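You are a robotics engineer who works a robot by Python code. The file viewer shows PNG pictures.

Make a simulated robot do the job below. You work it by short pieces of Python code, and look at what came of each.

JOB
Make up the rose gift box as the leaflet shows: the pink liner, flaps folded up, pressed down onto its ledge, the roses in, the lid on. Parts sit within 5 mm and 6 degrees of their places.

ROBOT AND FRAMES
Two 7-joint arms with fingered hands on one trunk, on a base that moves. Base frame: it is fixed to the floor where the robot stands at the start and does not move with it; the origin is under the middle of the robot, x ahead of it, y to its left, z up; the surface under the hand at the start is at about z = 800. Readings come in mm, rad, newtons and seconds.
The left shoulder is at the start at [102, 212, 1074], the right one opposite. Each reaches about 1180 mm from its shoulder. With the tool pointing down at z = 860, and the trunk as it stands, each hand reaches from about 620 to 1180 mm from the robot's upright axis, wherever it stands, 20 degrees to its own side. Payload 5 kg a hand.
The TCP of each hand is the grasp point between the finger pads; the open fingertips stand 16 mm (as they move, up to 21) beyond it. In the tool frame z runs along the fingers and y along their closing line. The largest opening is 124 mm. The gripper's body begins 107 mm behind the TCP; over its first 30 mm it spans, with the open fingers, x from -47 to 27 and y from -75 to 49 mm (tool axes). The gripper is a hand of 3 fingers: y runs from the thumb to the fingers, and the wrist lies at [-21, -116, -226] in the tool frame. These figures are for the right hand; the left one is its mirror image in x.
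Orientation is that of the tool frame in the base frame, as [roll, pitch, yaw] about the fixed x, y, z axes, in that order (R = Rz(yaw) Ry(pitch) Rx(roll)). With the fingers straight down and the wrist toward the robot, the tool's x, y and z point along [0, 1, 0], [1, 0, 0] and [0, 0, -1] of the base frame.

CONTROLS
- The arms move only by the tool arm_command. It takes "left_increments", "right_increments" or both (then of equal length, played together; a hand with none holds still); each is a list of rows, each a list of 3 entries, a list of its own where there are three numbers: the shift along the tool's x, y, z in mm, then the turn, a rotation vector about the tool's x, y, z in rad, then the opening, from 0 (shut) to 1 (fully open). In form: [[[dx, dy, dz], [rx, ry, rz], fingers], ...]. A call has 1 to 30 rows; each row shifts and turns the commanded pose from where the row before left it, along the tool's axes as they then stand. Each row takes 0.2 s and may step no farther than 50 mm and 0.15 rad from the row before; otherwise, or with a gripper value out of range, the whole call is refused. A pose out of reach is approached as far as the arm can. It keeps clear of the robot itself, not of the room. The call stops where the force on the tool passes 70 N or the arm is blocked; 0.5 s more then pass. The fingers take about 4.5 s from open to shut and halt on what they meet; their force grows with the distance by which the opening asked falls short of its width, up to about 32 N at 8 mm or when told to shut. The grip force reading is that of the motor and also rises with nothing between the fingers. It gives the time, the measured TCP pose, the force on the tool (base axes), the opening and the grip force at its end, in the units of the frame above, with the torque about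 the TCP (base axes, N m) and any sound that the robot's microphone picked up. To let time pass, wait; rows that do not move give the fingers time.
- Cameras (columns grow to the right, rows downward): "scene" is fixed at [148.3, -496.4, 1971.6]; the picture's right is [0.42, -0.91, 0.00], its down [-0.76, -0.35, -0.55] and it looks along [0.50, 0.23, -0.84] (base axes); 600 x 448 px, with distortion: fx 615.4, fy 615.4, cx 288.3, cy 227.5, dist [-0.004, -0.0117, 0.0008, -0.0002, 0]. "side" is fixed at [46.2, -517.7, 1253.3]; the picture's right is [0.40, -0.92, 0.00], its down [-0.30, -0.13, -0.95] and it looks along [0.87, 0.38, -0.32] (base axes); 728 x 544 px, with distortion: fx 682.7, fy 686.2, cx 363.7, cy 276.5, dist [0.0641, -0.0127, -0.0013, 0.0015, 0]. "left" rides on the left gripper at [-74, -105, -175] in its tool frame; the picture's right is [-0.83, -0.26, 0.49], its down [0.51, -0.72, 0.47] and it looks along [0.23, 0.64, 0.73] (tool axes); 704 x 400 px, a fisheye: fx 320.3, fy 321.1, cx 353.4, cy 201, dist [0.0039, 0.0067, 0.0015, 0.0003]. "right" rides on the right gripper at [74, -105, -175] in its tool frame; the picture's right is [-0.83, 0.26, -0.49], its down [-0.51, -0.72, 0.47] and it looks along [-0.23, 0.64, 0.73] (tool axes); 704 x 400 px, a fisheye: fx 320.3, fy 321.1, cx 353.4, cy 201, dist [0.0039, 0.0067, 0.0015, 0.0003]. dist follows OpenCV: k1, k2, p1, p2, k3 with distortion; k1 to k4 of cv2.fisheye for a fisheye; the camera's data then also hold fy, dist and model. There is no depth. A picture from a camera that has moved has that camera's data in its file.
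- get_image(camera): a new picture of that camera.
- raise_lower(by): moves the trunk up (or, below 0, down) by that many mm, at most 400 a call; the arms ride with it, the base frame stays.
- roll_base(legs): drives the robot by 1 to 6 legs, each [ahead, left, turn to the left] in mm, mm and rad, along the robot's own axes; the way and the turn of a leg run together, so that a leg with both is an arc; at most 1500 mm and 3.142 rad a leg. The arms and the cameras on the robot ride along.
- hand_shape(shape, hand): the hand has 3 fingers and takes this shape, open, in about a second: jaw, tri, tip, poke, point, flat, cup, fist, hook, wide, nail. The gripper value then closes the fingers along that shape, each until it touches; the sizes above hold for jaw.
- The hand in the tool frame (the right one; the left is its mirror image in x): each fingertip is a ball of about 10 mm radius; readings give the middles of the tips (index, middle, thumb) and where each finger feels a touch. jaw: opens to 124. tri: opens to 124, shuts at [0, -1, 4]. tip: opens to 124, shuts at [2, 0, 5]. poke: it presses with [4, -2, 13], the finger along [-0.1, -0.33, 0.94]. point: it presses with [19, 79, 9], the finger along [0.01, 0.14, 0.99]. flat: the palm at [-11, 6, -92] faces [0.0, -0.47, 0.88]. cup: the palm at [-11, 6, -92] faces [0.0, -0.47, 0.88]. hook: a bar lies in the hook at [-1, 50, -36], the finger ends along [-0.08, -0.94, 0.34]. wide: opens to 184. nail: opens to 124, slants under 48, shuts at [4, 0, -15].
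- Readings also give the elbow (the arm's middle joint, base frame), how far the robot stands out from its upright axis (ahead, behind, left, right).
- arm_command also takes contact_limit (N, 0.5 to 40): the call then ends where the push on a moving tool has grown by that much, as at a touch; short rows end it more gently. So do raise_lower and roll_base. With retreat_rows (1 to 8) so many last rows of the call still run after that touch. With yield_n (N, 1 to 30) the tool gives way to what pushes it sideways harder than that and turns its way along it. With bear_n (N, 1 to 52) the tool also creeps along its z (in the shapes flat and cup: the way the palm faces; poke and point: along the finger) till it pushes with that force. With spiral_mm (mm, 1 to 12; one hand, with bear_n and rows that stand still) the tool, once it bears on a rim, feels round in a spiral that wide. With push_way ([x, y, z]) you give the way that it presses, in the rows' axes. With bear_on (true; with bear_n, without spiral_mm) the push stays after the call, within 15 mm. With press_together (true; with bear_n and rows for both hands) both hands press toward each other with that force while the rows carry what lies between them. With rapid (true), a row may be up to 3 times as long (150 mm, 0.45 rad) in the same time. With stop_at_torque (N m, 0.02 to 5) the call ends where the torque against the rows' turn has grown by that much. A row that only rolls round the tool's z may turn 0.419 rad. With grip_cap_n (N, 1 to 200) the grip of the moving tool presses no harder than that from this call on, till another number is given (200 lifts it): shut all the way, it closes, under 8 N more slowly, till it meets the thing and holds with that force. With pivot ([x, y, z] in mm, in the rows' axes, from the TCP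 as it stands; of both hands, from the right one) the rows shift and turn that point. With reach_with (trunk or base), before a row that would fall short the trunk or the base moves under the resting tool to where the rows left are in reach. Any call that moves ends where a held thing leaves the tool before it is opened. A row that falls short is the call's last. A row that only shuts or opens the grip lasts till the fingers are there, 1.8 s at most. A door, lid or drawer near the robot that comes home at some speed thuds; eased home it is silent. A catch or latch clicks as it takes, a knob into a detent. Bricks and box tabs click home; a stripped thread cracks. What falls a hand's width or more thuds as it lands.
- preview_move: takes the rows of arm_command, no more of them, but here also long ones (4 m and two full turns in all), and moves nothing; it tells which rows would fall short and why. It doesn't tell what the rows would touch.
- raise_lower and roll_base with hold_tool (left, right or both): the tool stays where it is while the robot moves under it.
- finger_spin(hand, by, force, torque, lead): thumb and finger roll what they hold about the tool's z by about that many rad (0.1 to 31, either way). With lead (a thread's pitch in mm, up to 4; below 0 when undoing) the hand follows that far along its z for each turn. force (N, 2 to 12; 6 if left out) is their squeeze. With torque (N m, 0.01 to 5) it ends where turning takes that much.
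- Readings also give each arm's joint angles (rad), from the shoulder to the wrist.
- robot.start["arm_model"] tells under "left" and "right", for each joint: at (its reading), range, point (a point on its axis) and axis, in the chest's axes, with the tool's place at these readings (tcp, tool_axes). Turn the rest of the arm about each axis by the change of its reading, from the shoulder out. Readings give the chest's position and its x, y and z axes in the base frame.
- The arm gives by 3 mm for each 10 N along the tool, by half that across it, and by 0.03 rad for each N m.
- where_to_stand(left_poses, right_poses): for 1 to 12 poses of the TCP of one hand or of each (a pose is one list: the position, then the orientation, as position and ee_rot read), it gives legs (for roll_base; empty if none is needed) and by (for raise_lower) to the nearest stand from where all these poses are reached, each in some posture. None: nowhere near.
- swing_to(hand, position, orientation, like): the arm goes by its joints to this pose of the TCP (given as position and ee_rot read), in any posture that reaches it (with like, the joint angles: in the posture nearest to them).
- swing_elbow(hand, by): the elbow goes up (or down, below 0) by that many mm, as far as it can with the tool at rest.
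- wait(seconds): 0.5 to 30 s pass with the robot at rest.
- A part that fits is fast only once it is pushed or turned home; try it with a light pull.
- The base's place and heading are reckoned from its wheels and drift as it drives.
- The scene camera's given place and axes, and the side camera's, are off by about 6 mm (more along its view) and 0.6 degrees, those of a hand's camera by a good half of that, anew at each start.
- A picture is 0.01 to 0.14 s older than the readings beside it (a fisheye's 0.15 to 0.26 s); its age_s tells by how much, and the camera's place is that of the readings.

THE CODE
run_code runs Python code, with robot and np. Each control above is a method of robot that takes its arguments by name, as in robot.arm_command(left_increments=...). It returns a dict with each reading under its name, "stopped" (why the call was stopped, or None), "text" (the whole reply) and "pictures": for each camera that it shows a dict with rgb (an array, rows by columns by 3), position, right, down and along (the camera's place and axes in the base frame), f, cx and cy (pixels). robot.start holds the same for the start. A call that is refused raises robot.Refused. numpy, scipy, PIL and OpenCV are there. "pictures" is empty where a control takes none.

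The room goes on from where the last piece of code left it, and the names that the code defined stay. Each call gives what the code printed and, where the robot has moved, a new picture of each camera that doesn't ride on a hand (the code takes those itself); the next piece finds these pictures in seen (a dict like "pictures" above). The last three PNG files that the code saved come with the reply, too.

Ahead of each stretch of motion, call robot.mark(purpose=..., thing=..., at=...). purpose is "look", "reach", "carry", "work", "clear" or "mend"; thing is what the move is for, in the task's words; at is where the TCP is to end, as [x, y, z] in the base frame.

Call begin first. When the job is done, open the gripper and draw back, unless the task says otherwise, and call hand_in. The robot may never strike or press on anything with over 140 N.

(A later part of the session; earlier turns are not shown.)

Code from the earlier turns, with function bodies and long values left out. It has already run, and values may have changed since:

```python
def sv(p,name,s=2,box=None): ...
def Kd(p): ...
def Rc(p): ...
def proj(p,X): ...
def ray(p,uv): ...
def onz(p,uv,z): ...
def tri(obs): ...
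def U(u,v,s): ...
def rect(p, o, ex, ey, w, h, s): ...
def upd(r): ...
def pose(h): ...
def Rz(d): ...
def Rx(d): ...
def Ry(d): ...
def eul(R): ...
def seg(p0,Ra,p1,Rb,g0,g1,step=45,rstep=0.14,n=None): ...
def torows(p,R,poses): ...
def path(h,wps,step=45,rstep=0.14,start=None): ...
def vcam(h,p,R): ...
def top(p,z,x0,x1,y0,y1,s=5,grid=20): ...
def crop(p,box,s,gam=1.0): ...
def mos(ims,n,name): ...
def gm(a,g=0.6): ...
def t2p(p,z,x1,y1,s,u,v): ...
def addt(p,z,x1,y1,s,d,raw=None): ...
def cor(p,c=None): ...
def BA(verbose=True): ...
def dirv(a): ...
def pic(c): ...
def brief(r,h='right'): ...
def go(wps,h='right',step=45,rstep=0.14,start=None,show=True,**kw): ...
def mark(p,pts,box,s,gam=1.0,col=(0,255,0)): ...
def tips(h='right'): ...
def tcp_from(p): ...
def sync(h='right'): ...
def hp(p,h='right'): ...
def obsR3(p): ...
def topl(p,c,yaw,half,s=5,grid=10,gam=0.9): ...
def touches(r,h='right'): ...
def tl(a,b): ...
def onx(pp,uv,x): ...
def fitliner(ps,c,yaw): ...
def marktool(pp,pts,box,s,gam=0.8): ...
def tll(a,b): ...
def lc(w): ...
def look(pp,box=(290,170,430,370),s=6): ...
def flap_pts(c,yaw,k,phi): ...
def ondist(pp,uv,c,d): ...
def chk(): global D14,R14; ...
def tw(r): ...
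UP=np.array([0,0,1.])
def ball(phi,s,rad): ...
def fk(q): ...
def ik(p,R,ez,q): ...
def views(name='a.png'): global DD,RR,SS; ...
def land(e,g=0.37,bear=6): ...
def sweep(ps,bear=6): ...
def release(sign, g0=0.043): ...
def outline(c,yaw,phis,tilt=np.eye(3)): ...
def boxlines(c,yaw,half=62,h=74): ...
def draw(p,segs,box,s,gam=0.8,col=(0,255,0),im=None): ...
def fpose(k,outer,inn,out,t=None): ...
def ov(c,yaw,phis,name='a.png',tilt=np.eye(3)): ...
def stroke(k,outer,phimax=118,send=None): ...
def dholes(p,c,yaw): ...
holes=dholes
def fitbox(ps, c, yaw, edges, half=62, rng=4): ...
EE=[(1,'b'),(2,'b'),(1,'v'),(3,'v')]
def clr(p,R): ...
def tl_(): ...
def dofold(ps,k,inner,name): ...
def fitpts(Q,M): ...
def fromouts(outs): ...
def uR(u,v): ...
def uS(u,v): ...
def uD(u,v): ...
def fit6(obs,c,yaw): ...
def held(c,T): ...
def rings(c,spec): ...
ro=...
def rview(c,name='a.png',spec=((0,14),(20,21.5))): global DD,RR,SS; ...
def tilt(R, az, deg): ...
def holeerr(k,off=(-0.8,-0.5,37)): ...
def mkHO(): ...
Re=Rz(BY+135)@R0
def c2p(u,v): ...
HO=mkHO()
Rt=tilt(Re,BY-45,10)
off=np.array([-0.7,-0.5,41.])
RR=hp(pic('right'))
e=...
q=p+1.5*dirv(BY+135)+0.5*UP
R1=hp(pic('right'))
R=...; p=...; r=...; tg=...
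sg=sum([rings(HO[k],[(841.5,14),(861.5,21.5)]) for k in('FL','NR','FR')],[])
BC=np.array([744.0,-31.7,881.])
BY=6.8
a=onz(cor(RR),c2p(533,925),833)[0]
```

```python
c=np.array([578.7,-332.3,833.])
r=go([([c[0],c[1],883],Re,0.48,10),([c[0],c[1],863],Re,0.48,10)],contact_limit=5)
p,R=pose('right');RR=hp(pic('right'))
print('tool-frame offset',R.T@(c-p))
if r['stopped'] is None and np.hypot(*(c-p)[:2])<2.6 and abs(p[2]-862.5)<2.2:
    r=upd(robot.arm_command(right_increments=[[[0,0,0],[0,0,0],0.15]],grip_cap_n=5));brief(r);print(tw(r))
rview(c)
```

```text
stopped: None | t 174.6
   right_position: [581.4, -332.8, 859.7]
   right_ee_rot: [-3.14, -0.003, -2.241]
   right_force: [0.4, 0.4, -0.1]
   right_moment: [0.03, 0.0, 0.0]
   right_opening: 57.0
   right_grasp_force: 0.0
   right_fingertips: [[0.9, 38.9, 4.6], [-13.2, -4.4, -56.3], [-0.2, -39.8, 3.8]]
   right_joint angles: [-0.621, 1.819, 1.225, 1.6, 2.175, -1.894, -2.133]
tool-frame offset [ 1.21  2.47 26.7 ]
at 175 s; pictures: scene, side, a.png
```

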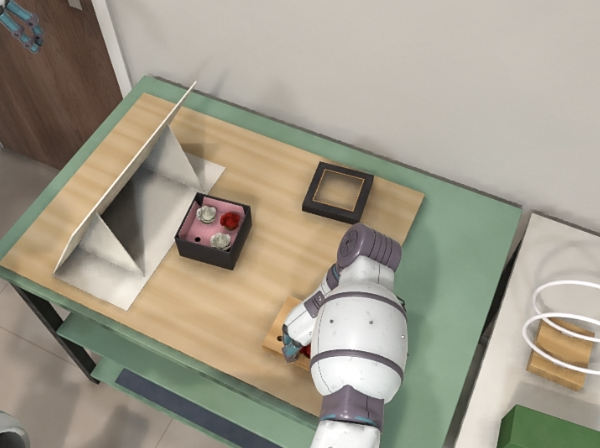

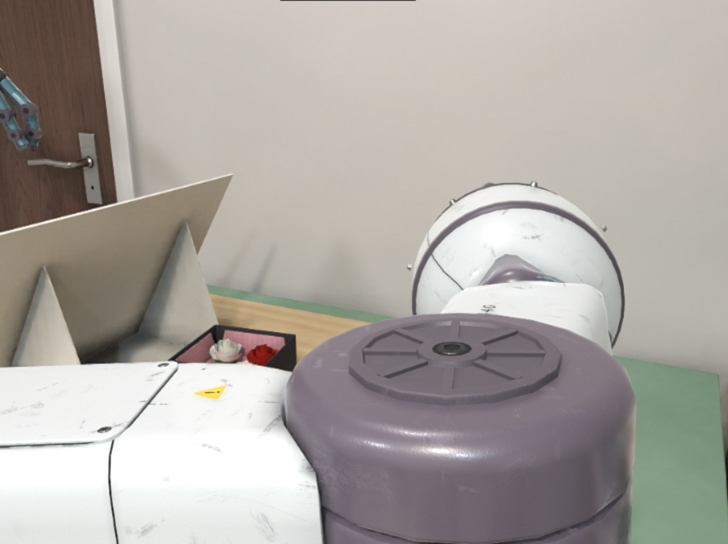

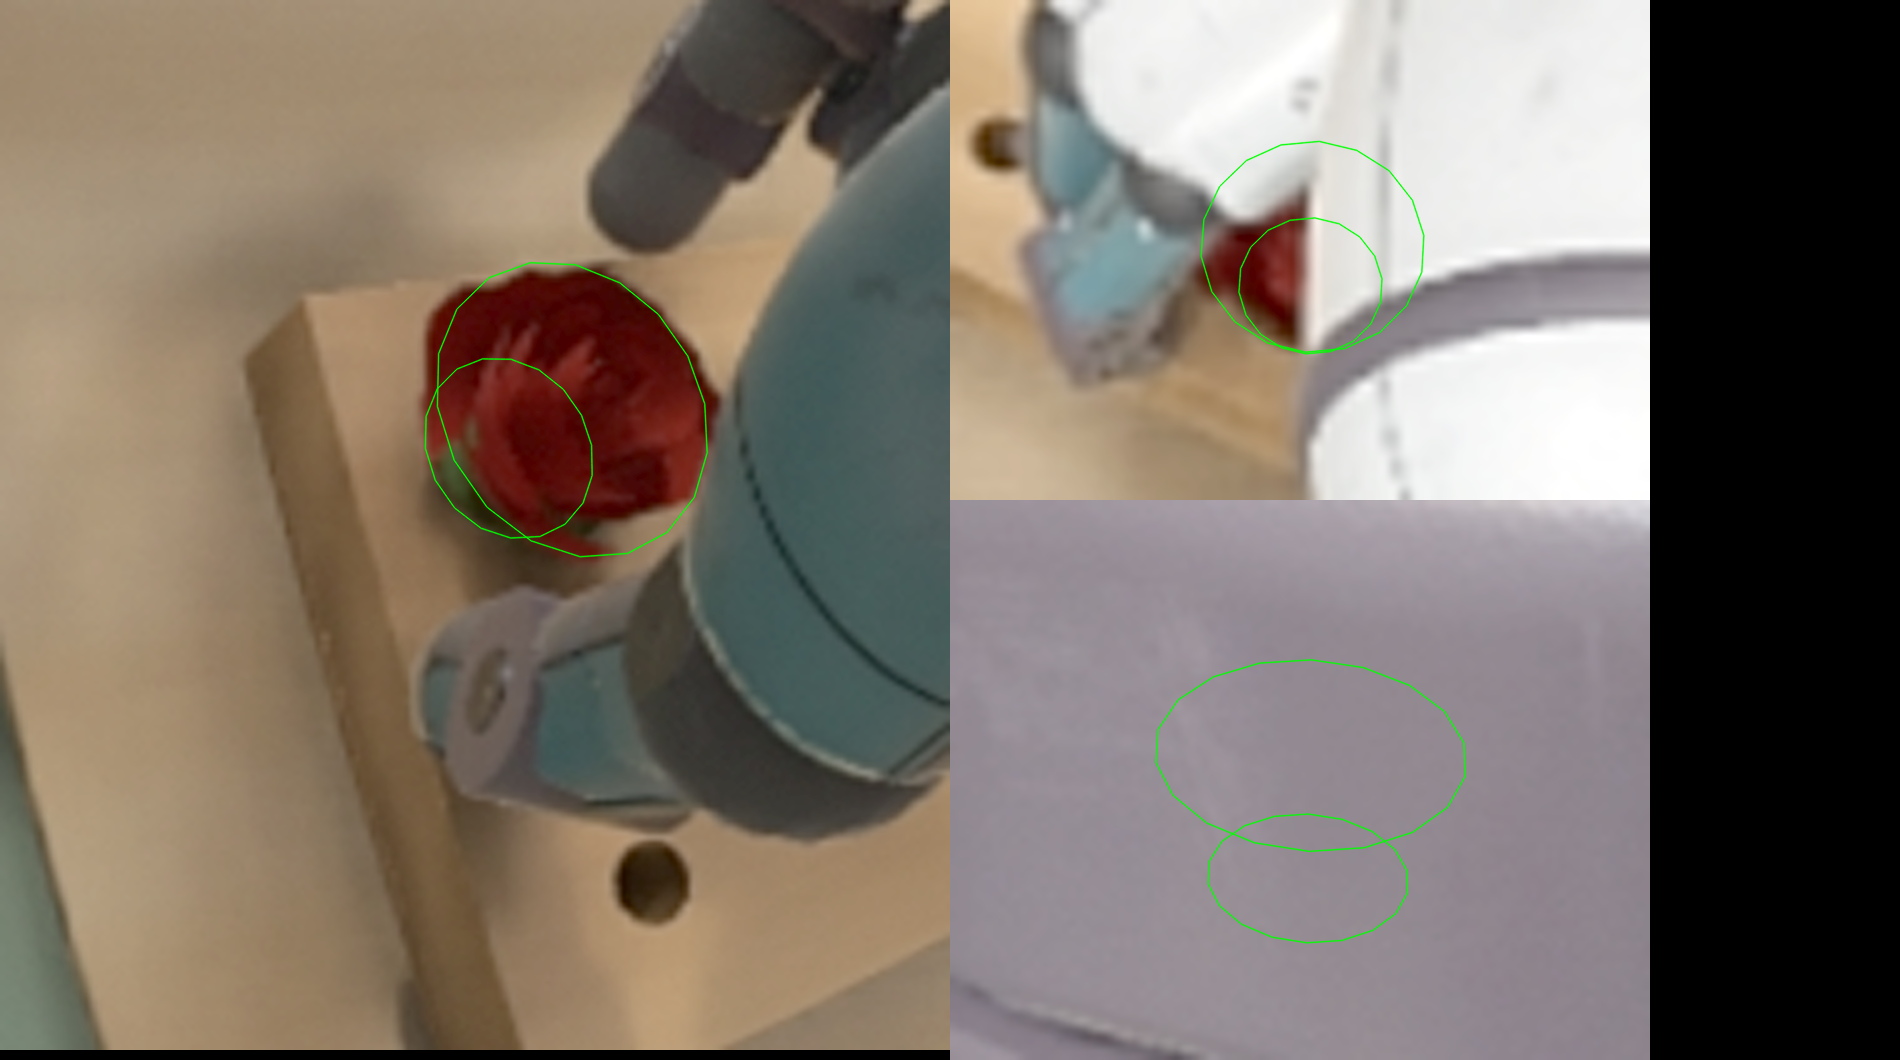

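```python
p,R=pose('right');d=R.T@np.array([-2.6,0.2,2.8])
r=upd(robot.arm_command(right_increments=[[d.tolist(),[0,0,0],0.44],[[0,0,0],[0,0,0],0.15]],grip_cap_n=5));brief(r);print(tw(r))
rview(c)
```

```text
stopped: None | t 176.0
   right_position: [578.9, -332.9, 863.0]
   right_ee_rot: [-3.14, -0.003, -2.241]
   right_force: [-0.2, -0.5, -0.2]
   right_moment: [-0.01, -0.01, -0.05]
   right_opening: 44.1
   right_grasp_force: 5.0
   right_fingertips: [[0.9, 31.9, 5.3], [-12.3, -5.1, -62.0], [-0.5, -32.2, 3.3]]
   right_touch: [[2.4, 24.1, 3.7], -, [-0.9, -23.5, 3.6]]
   right_joint angles: [-0.614, 1.812, 1.227, 1.609, 2.178, -1.899, -2.126]
[array([ 558.52, -319.82,  859.27]), None, array([ 597.87, -346.8 ,  859.43])]
at 176 s; pictures: scene, side, a.png
```

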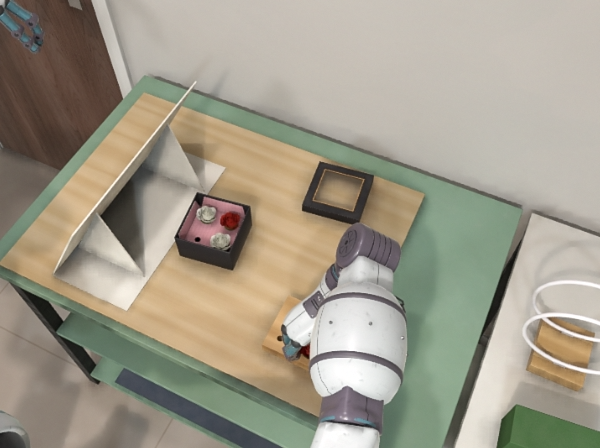

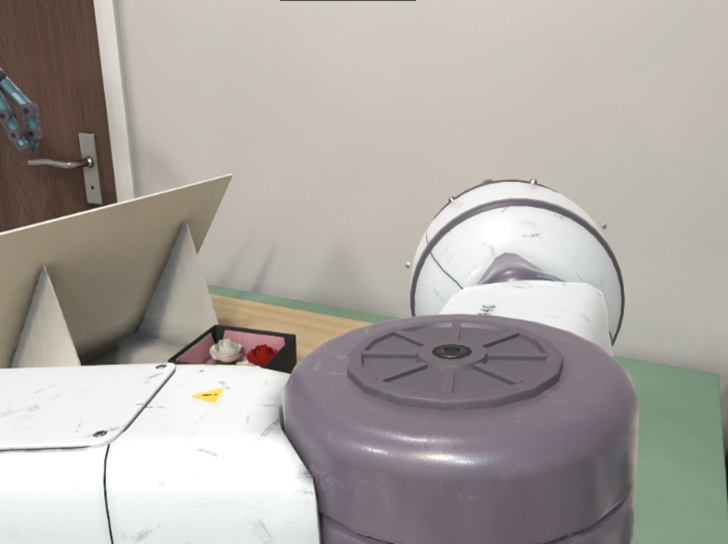

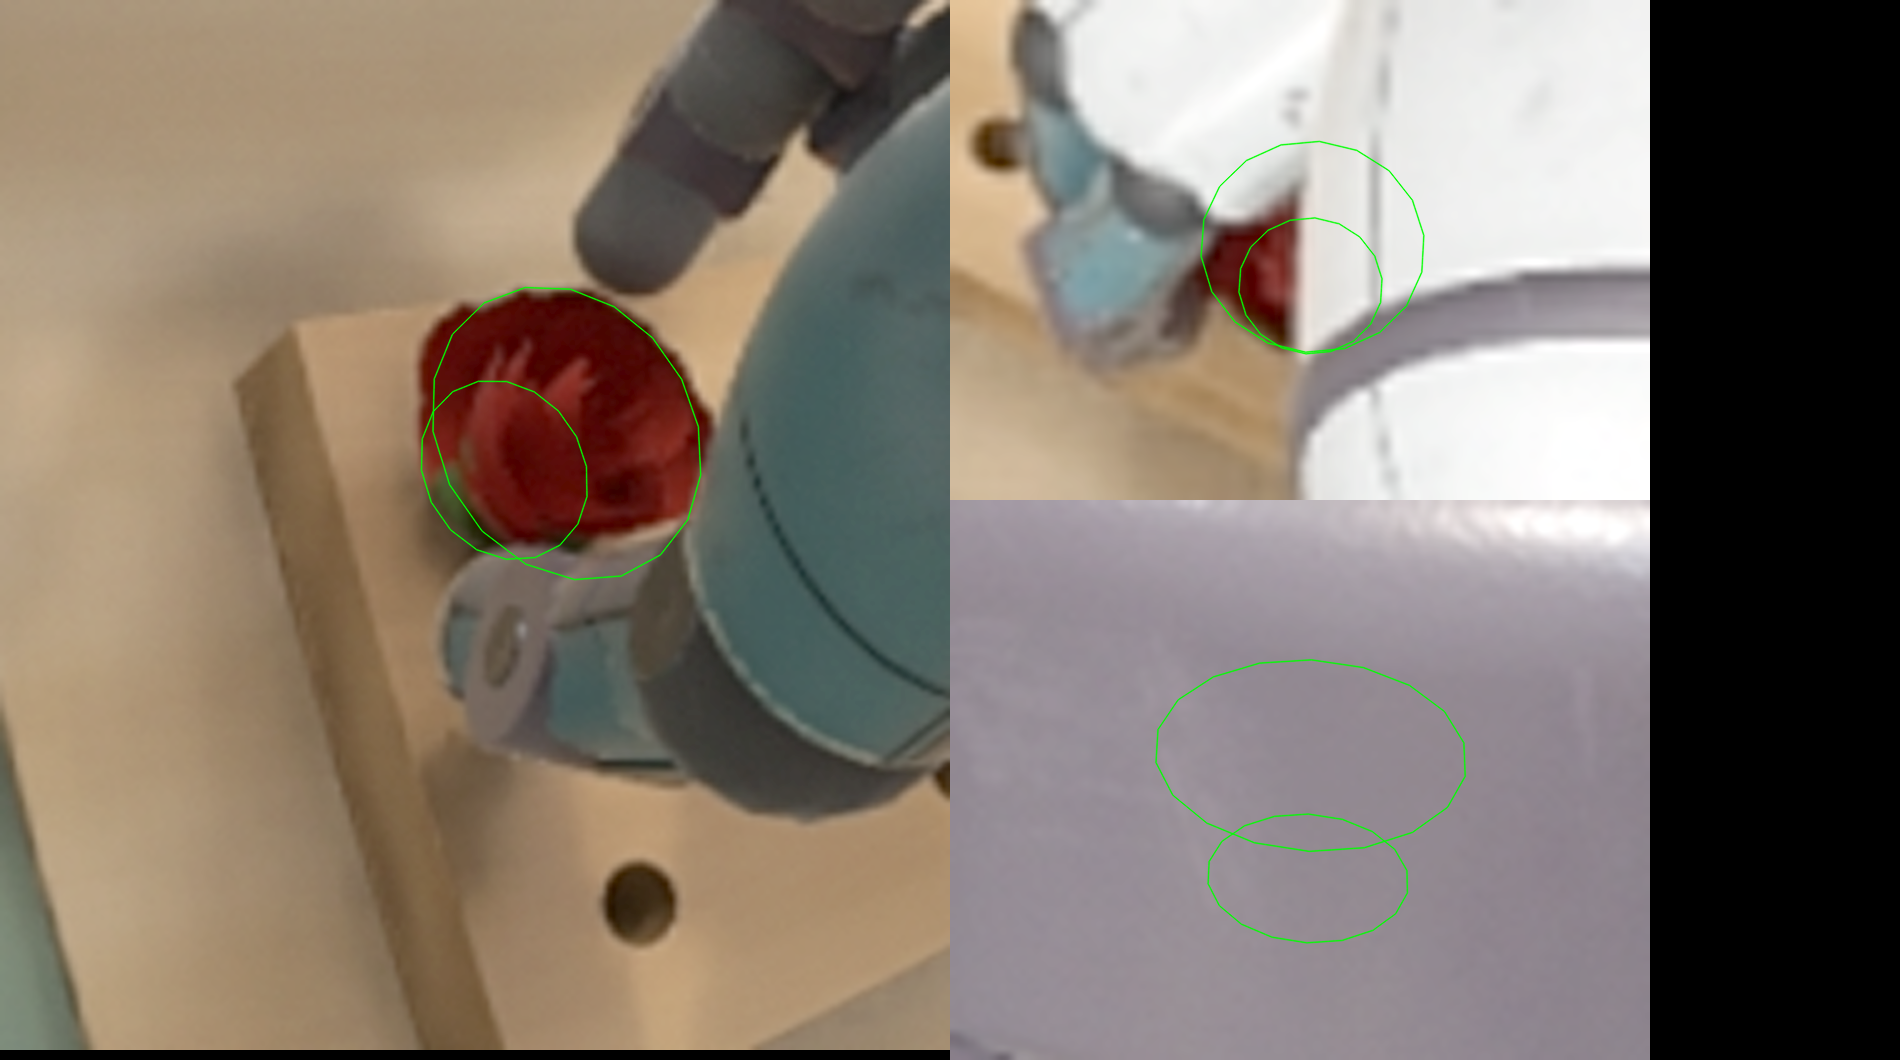

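```python
HO=mkHO()
Rt=tilt(Re,BY+135,9);off=np.array([0.,-0.3,41.])
tg=HO['NL']+np.array([-2,-1.5,25])-Rt@off;print(tg)
p,R=pose('right')
wps=[(p+24*UP,R,0.15,8.1),(p+54*UP,R,0.15,30),(p+np.array([18,42,85]),Re,0.15,45),(tg+np.array([-12,-28,47]),Rt,0.15,45),(tg+38*UP,Rt,0.15,18),(tg+8*UP,Rt,0.15,15),(tg,Rt,0.15,8)]
t=robot.preview_move(right_increments=path('right',wps))['text'];print(t,clr(tg+40*UP,Rt))
assert t.startswith('every row')
robot.mark(purpose='carry',thing='red rose',at=[*tg[:2],877.])
r=go(wps)
p,R=pose('right');rview(p+30*R[:,2])
try: e=holeerr('NL',off)
except Exception as ex: print(ex)
```

```text
[715.52 -12.36 907.04]
every row is in reach
right fingertips at the last pose, as now bent (base frame): [[687.0, 8.0, 910.0], [732.0, -11.0, 971.0], [738.0, -30.0, 902.0]] 46.9
stopped: None | t 180.1
   right_position: [715.1, -12.0, 907.7]
   right_ee_rot: [2.978, 0.005, -2.23]
   right_force: [0.2, 1.1, -0.7]
   right_moment: [0.01, 0.0, 0.01]
   right_opening: 43.5
   right_grasp_force: 5.1
   right_fingertips: [[0.9, 30.2, 5.2], [-12.0, -3.2, -67.9], [-0.5, -32.2, 3.3]]
   right_touch: [[2.5, 23.8, 4.1], -, [-2.2, -22.3, 2.7]]
   right_joint angles: [-0.738, 2.382, 1.335, 1.405, 2.503, -1.721, -1.833]
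[]
too many indices for array: array is 1-dimensional, but 2 were indexed
at 180 s; pictures: scene, side, a.png
```

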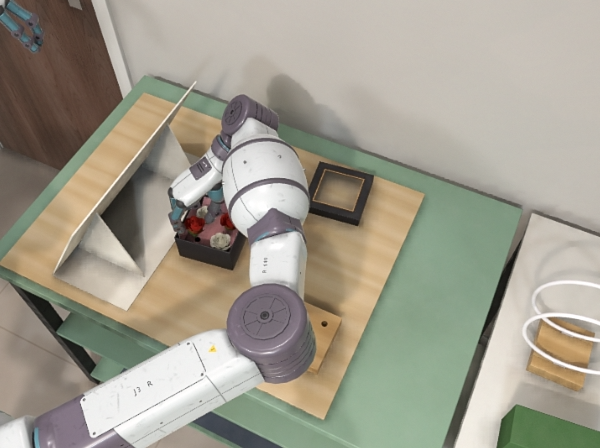

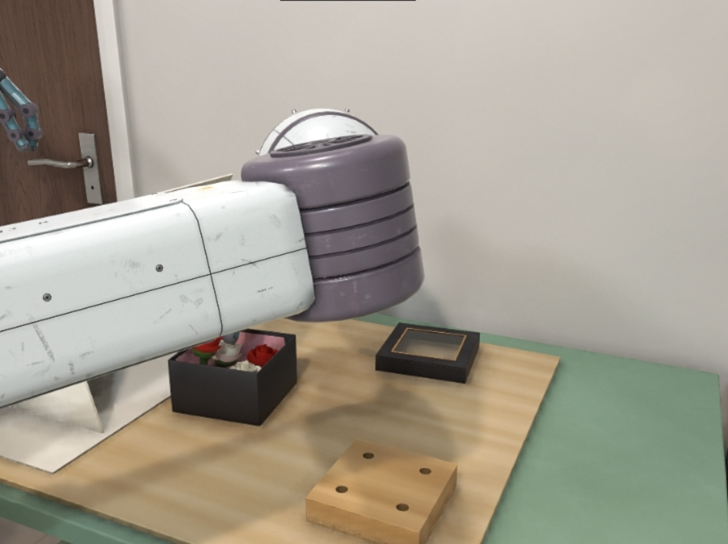

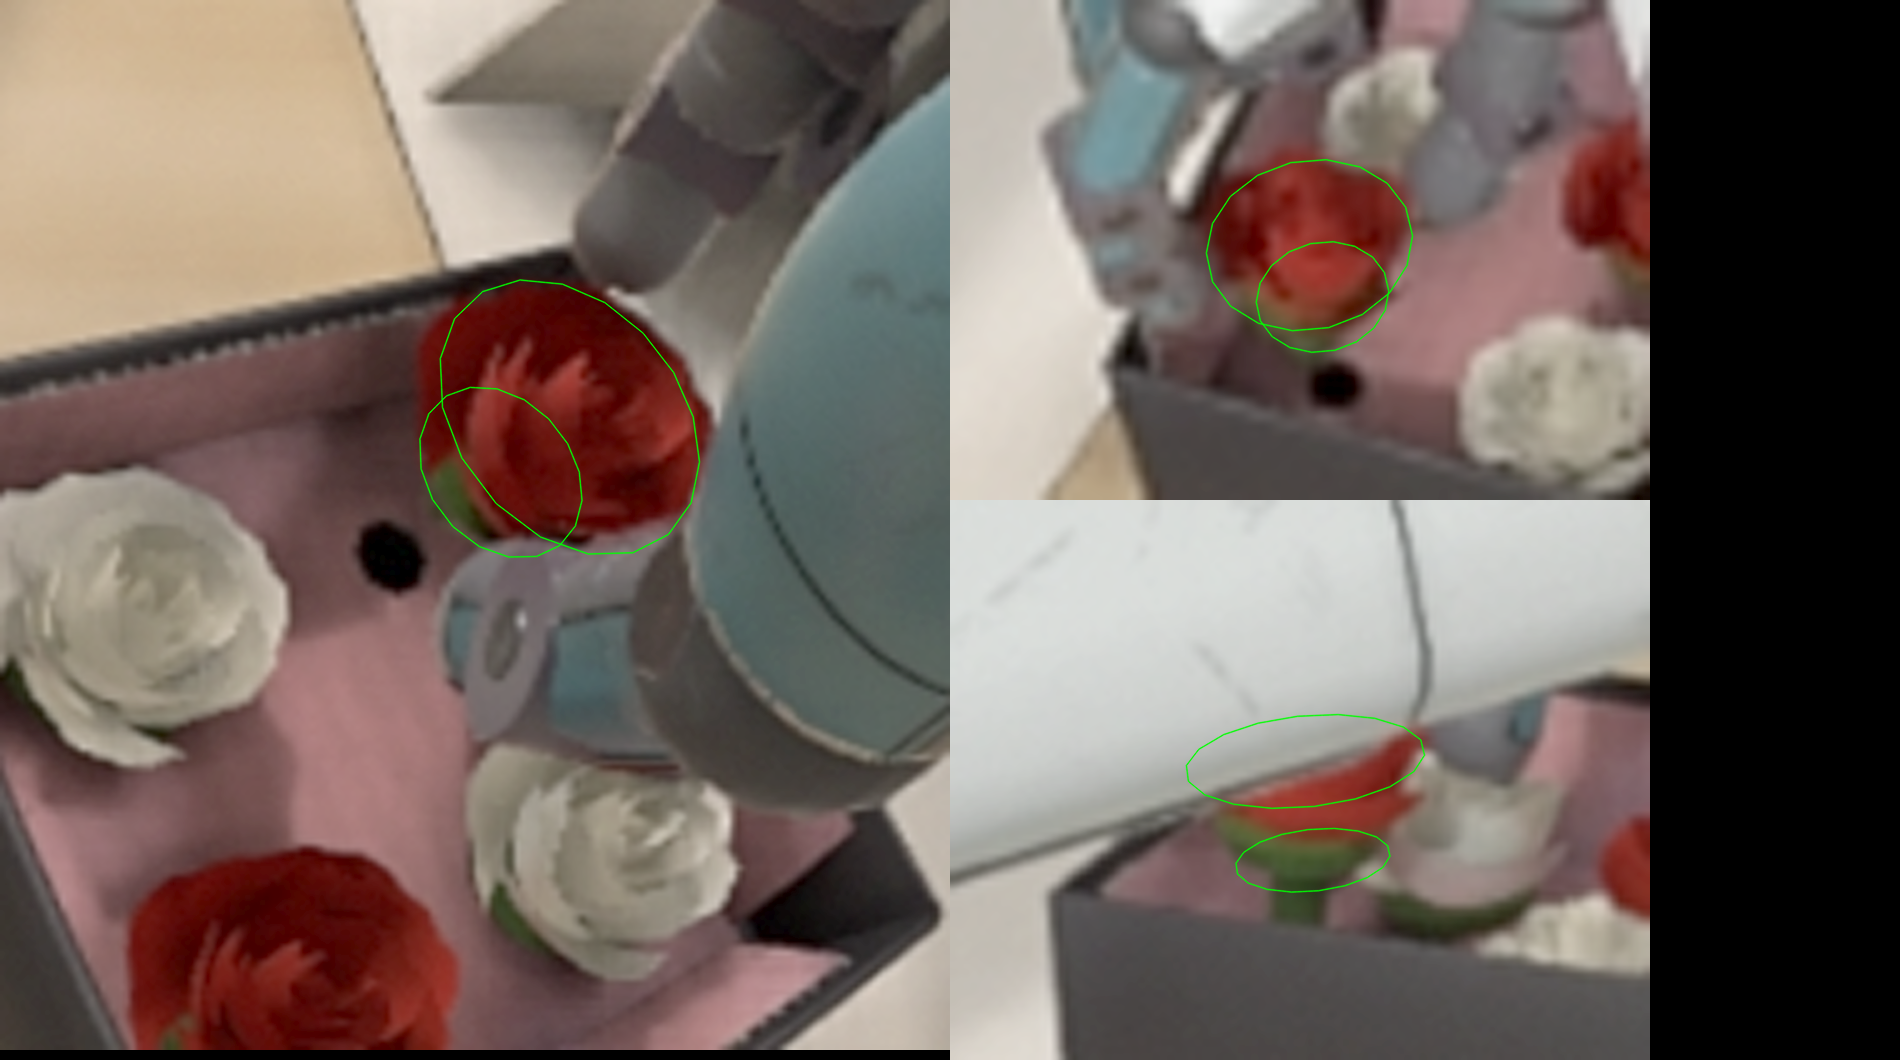

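```python
p,R=pose('right');h=onz(cor(RR),c2p(391,557),841.5)[0];s=p+R@off
print(h,s,h-s)
cFL=onz(cor(RR),c2p(941,912),881)[0];print(cFL,h-cFL)
```

```text
[711.18  -8.82 841.5 ] [710.18  -7.93 867.2 ] [  1.    -0.88 -25.7 ]
[799.1  35.2 881. ] [-87.93 -44.02 -39.5 ]
at 180 s; pictures: none, as the robot has not moved
```

```python
p,R=pose('right');tg=p+np.array([1.3,-1.2,-14])
r=go([(tg+4*UP,R,0.15,5),(tg,R,0.15,4)],contact_limit=3.5)
p,R=pose('right');RR=hp(pic('right'));s=p+R@off;print(s)
mos([draw(RR,rings(s,[(841.5,6.5)])+[[cFL,cFL+20*UP]],(280,230,440,390),6,0.6)],1,'a.png')
```

```text
stopped: None | t 181.3
   right_position: [713.6, -12.4, 894.9]
   right_ee_rot: [2.982, 0.006, -2.229]
   right_force: [-0.1, 0.7, -0.5]
   right_moment: [0.0, 0.0, -0.01]
   right_opening: 43.5
   right_grasp_force: 4.9
   right_fingertips: [[0.9, 30.2, 5.2], [-12.0, -3.2, -67.9], [-0.5, -32.2, 3.3]]
   right_touch: [[2.0, 24.4, 3.2], -, [-1.4, -23.2, 3.1]]
   right_joint angles: [-0.75, 2.382, 1.328, 1.405, 2.494, -1.709, -1.843]
[708.83  -8.4  854.37]
at 181 s; pictures: scene, side, a.png
```

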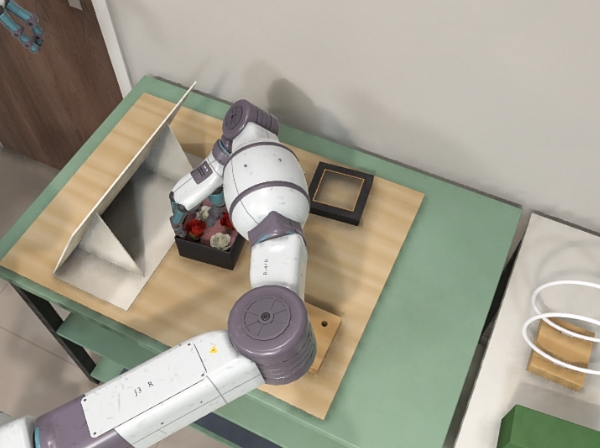

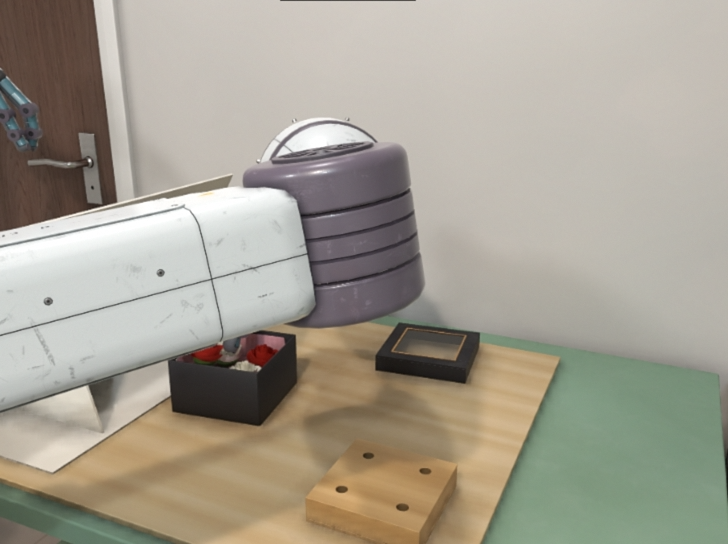

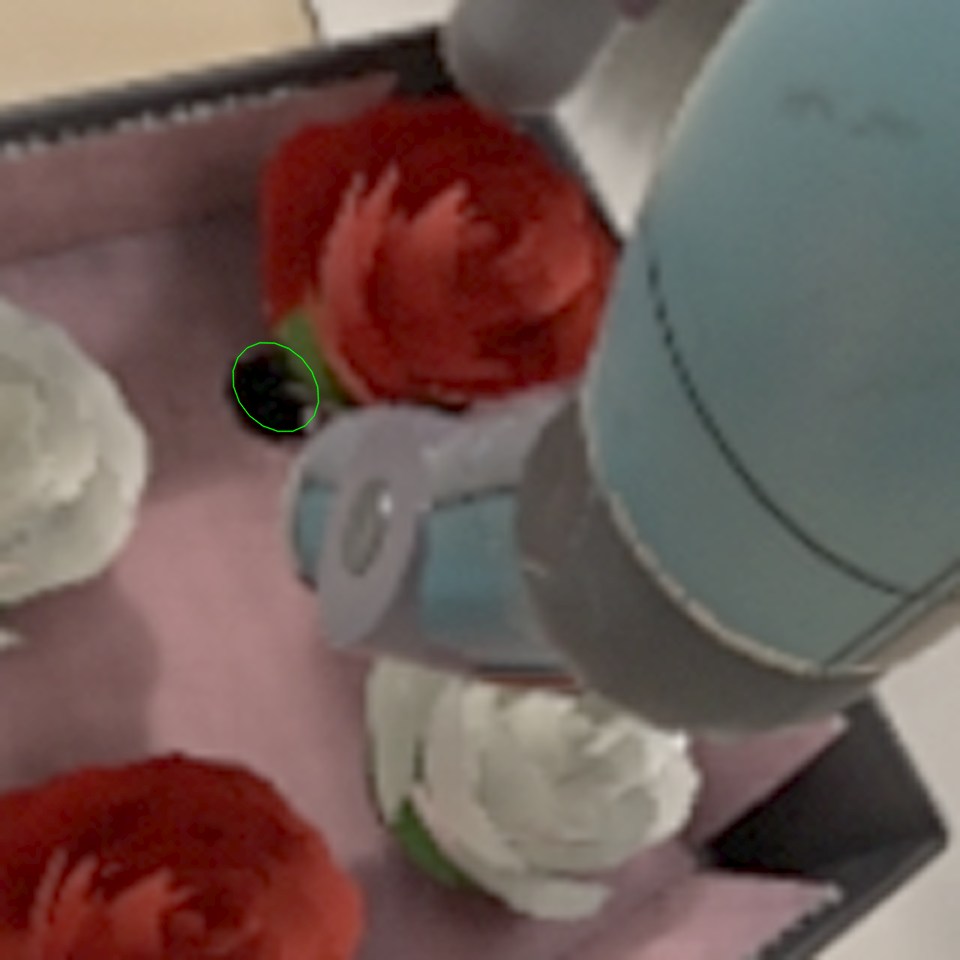

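```python
p,R=pose('right');d=np.array([2.0,-1.2,0])
r=go([(p+d-3*UP,R,0.15,4),(p+d-17.5*UP,R,0.15,2.7)],contact_limit=3.5)
p,R=pose('right');rview(p+30*R[:,2]);print(p+R@off)
```

```text
stopped: None | t 183.0
   right_position: [715.9, -14.0, 878.1]
   right_ee_rot: [2.982, 0.008, -2.229]
   right_force: [-0.4, 1.0, 0.5]
   right_moment: [0.03, 0.05, -0.03]
   right_opening: 43.5
   right_grasp_force: 5.7
   right_fingertips: [[0.9, 30.2, 5.2], [-12.0, -3.2, -67.9], [-0.5, -32.2, 3.3]]
   right_touch: [[1.5, 25.6, 3.6], -, [-1.3, -22.5, 3.5]]
   right_joint angles: [-0.77, 2.384, 1.319, 1.398, 2.484, -1.695, -1.864]
[711.18  -9.94 837.57]
at 183 s; pictures: scene, side, a.png
```

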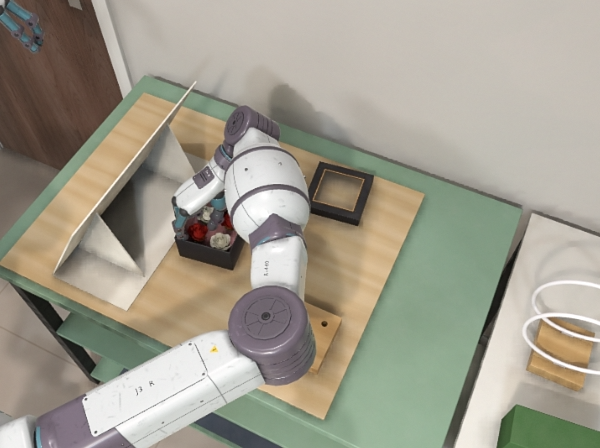

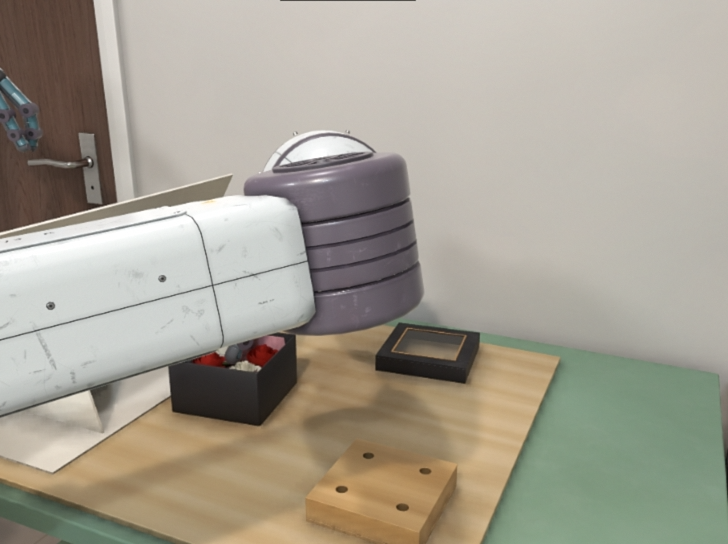

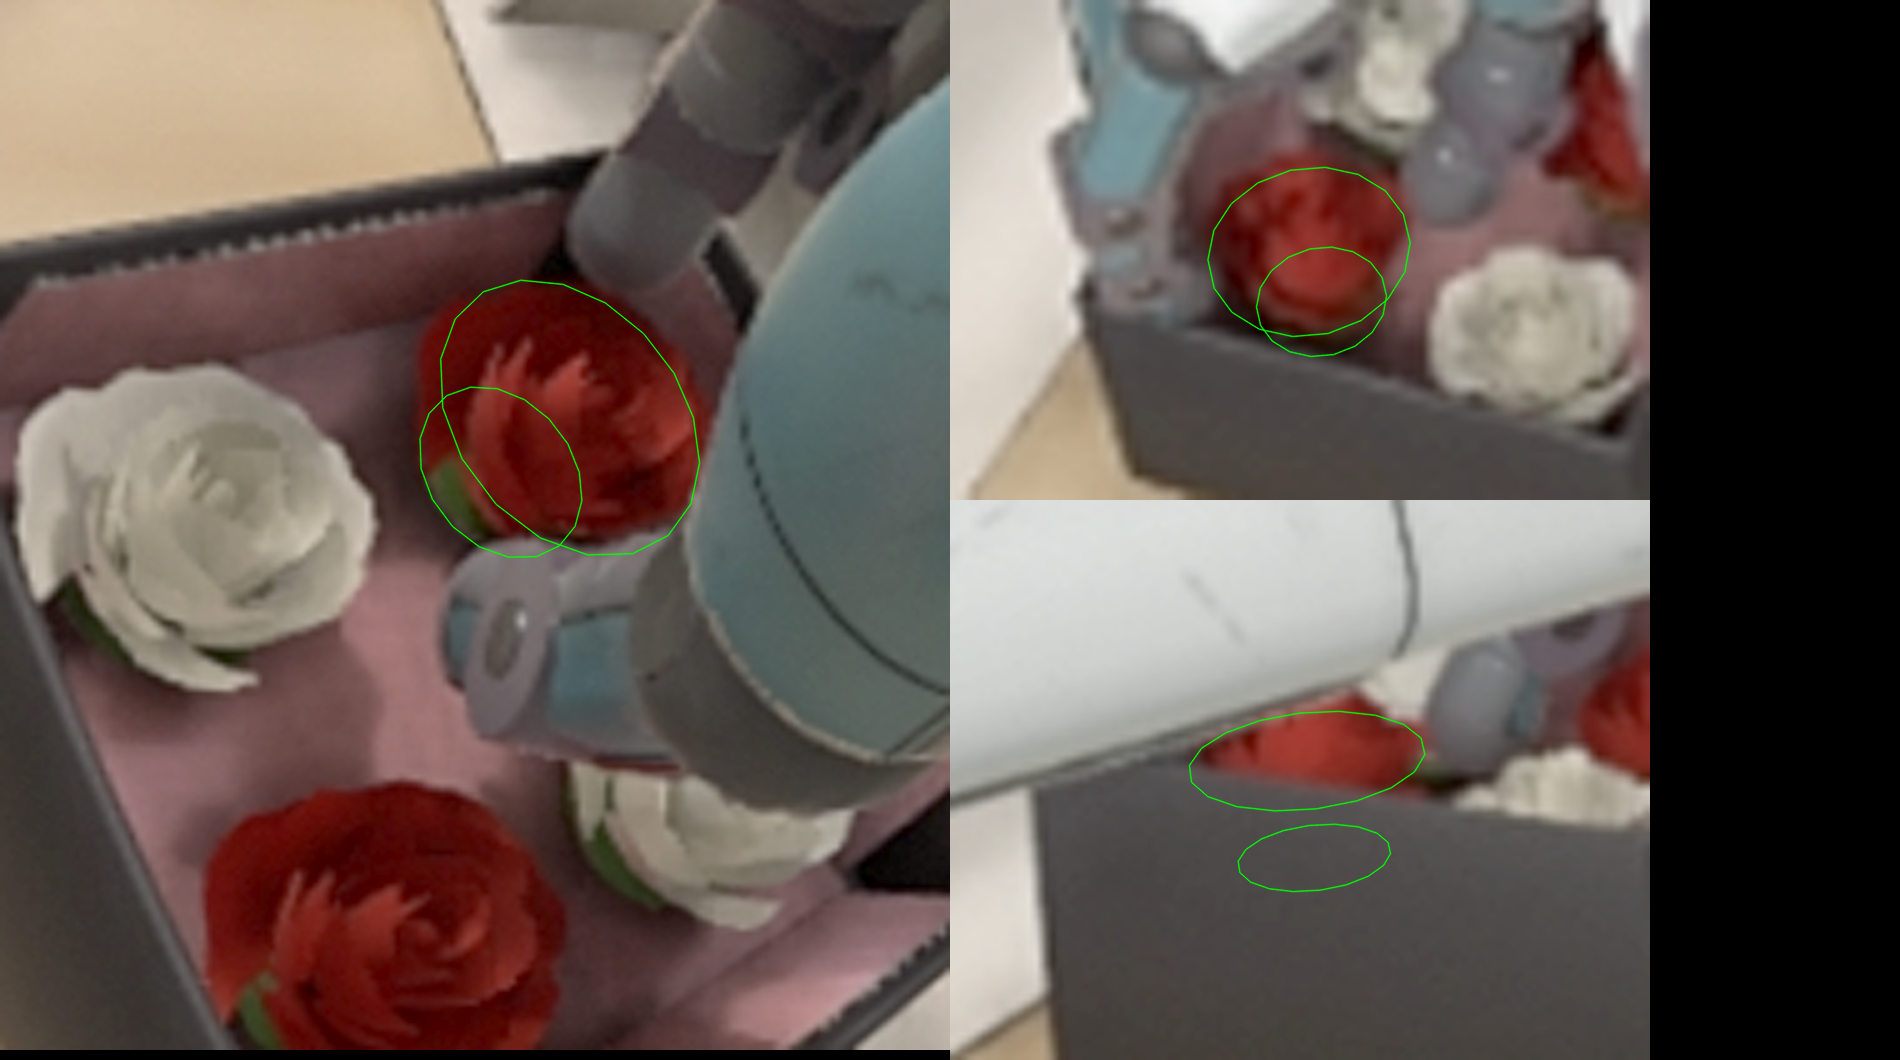

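```python
p,R=pose('right')
robot.mark(purpose='clear',thing='red rose',at=(p+60*UP).tolist())
q=p+1.5*dirv(BY-45)-1.5*UP
r=go([(q,R,0.41),(q,R,0.41),(q,R,0.41),(q+6*UP,R,0.41,3),(q+30*UP,R,0.41,12),(q+np.array([6,-8,62]),R,0.41,18)])
RR=hp(pic('right'));SS=pic('scene');DD=pic('side')
sg=sum([rings(HO[k],[(841.5,14),(861.5,21.5)]) for k in HO],[])
mos([draw(SS,sg,(165,180,265,280),8),crop(RR,(200,200,430,400),4,0.8)],2,'a.png')
mos([crop(SS,(290,150,390,235),9,0.6),crop(DD,(365,310,490,390),8,0.6)],2,'b.png')
```

```text
stopped: None | t 185.3
   right_position: [724.2, -21.7, 939.0]
   right_ee_rot: [2.982, 0.008, -2.229]
   right_force: [0.1, 0.2, 0.6]
   right_moment: [-0.02, 0.04, 0.0]
   right_opening: 50.6
   right_grasp_force: 0.0
   right_fingertips: [[0.2, 35.1, 5.3], [-11.4, -4.3, -57.1], [-0.2, -36.0, 3.7]]
   right_joint angles: [-0.703, 2.395, 1.335, 1.356, 2.525, -1.773, -1.834]
at 185 s; pictures: scene, side, a.png, b.png
```

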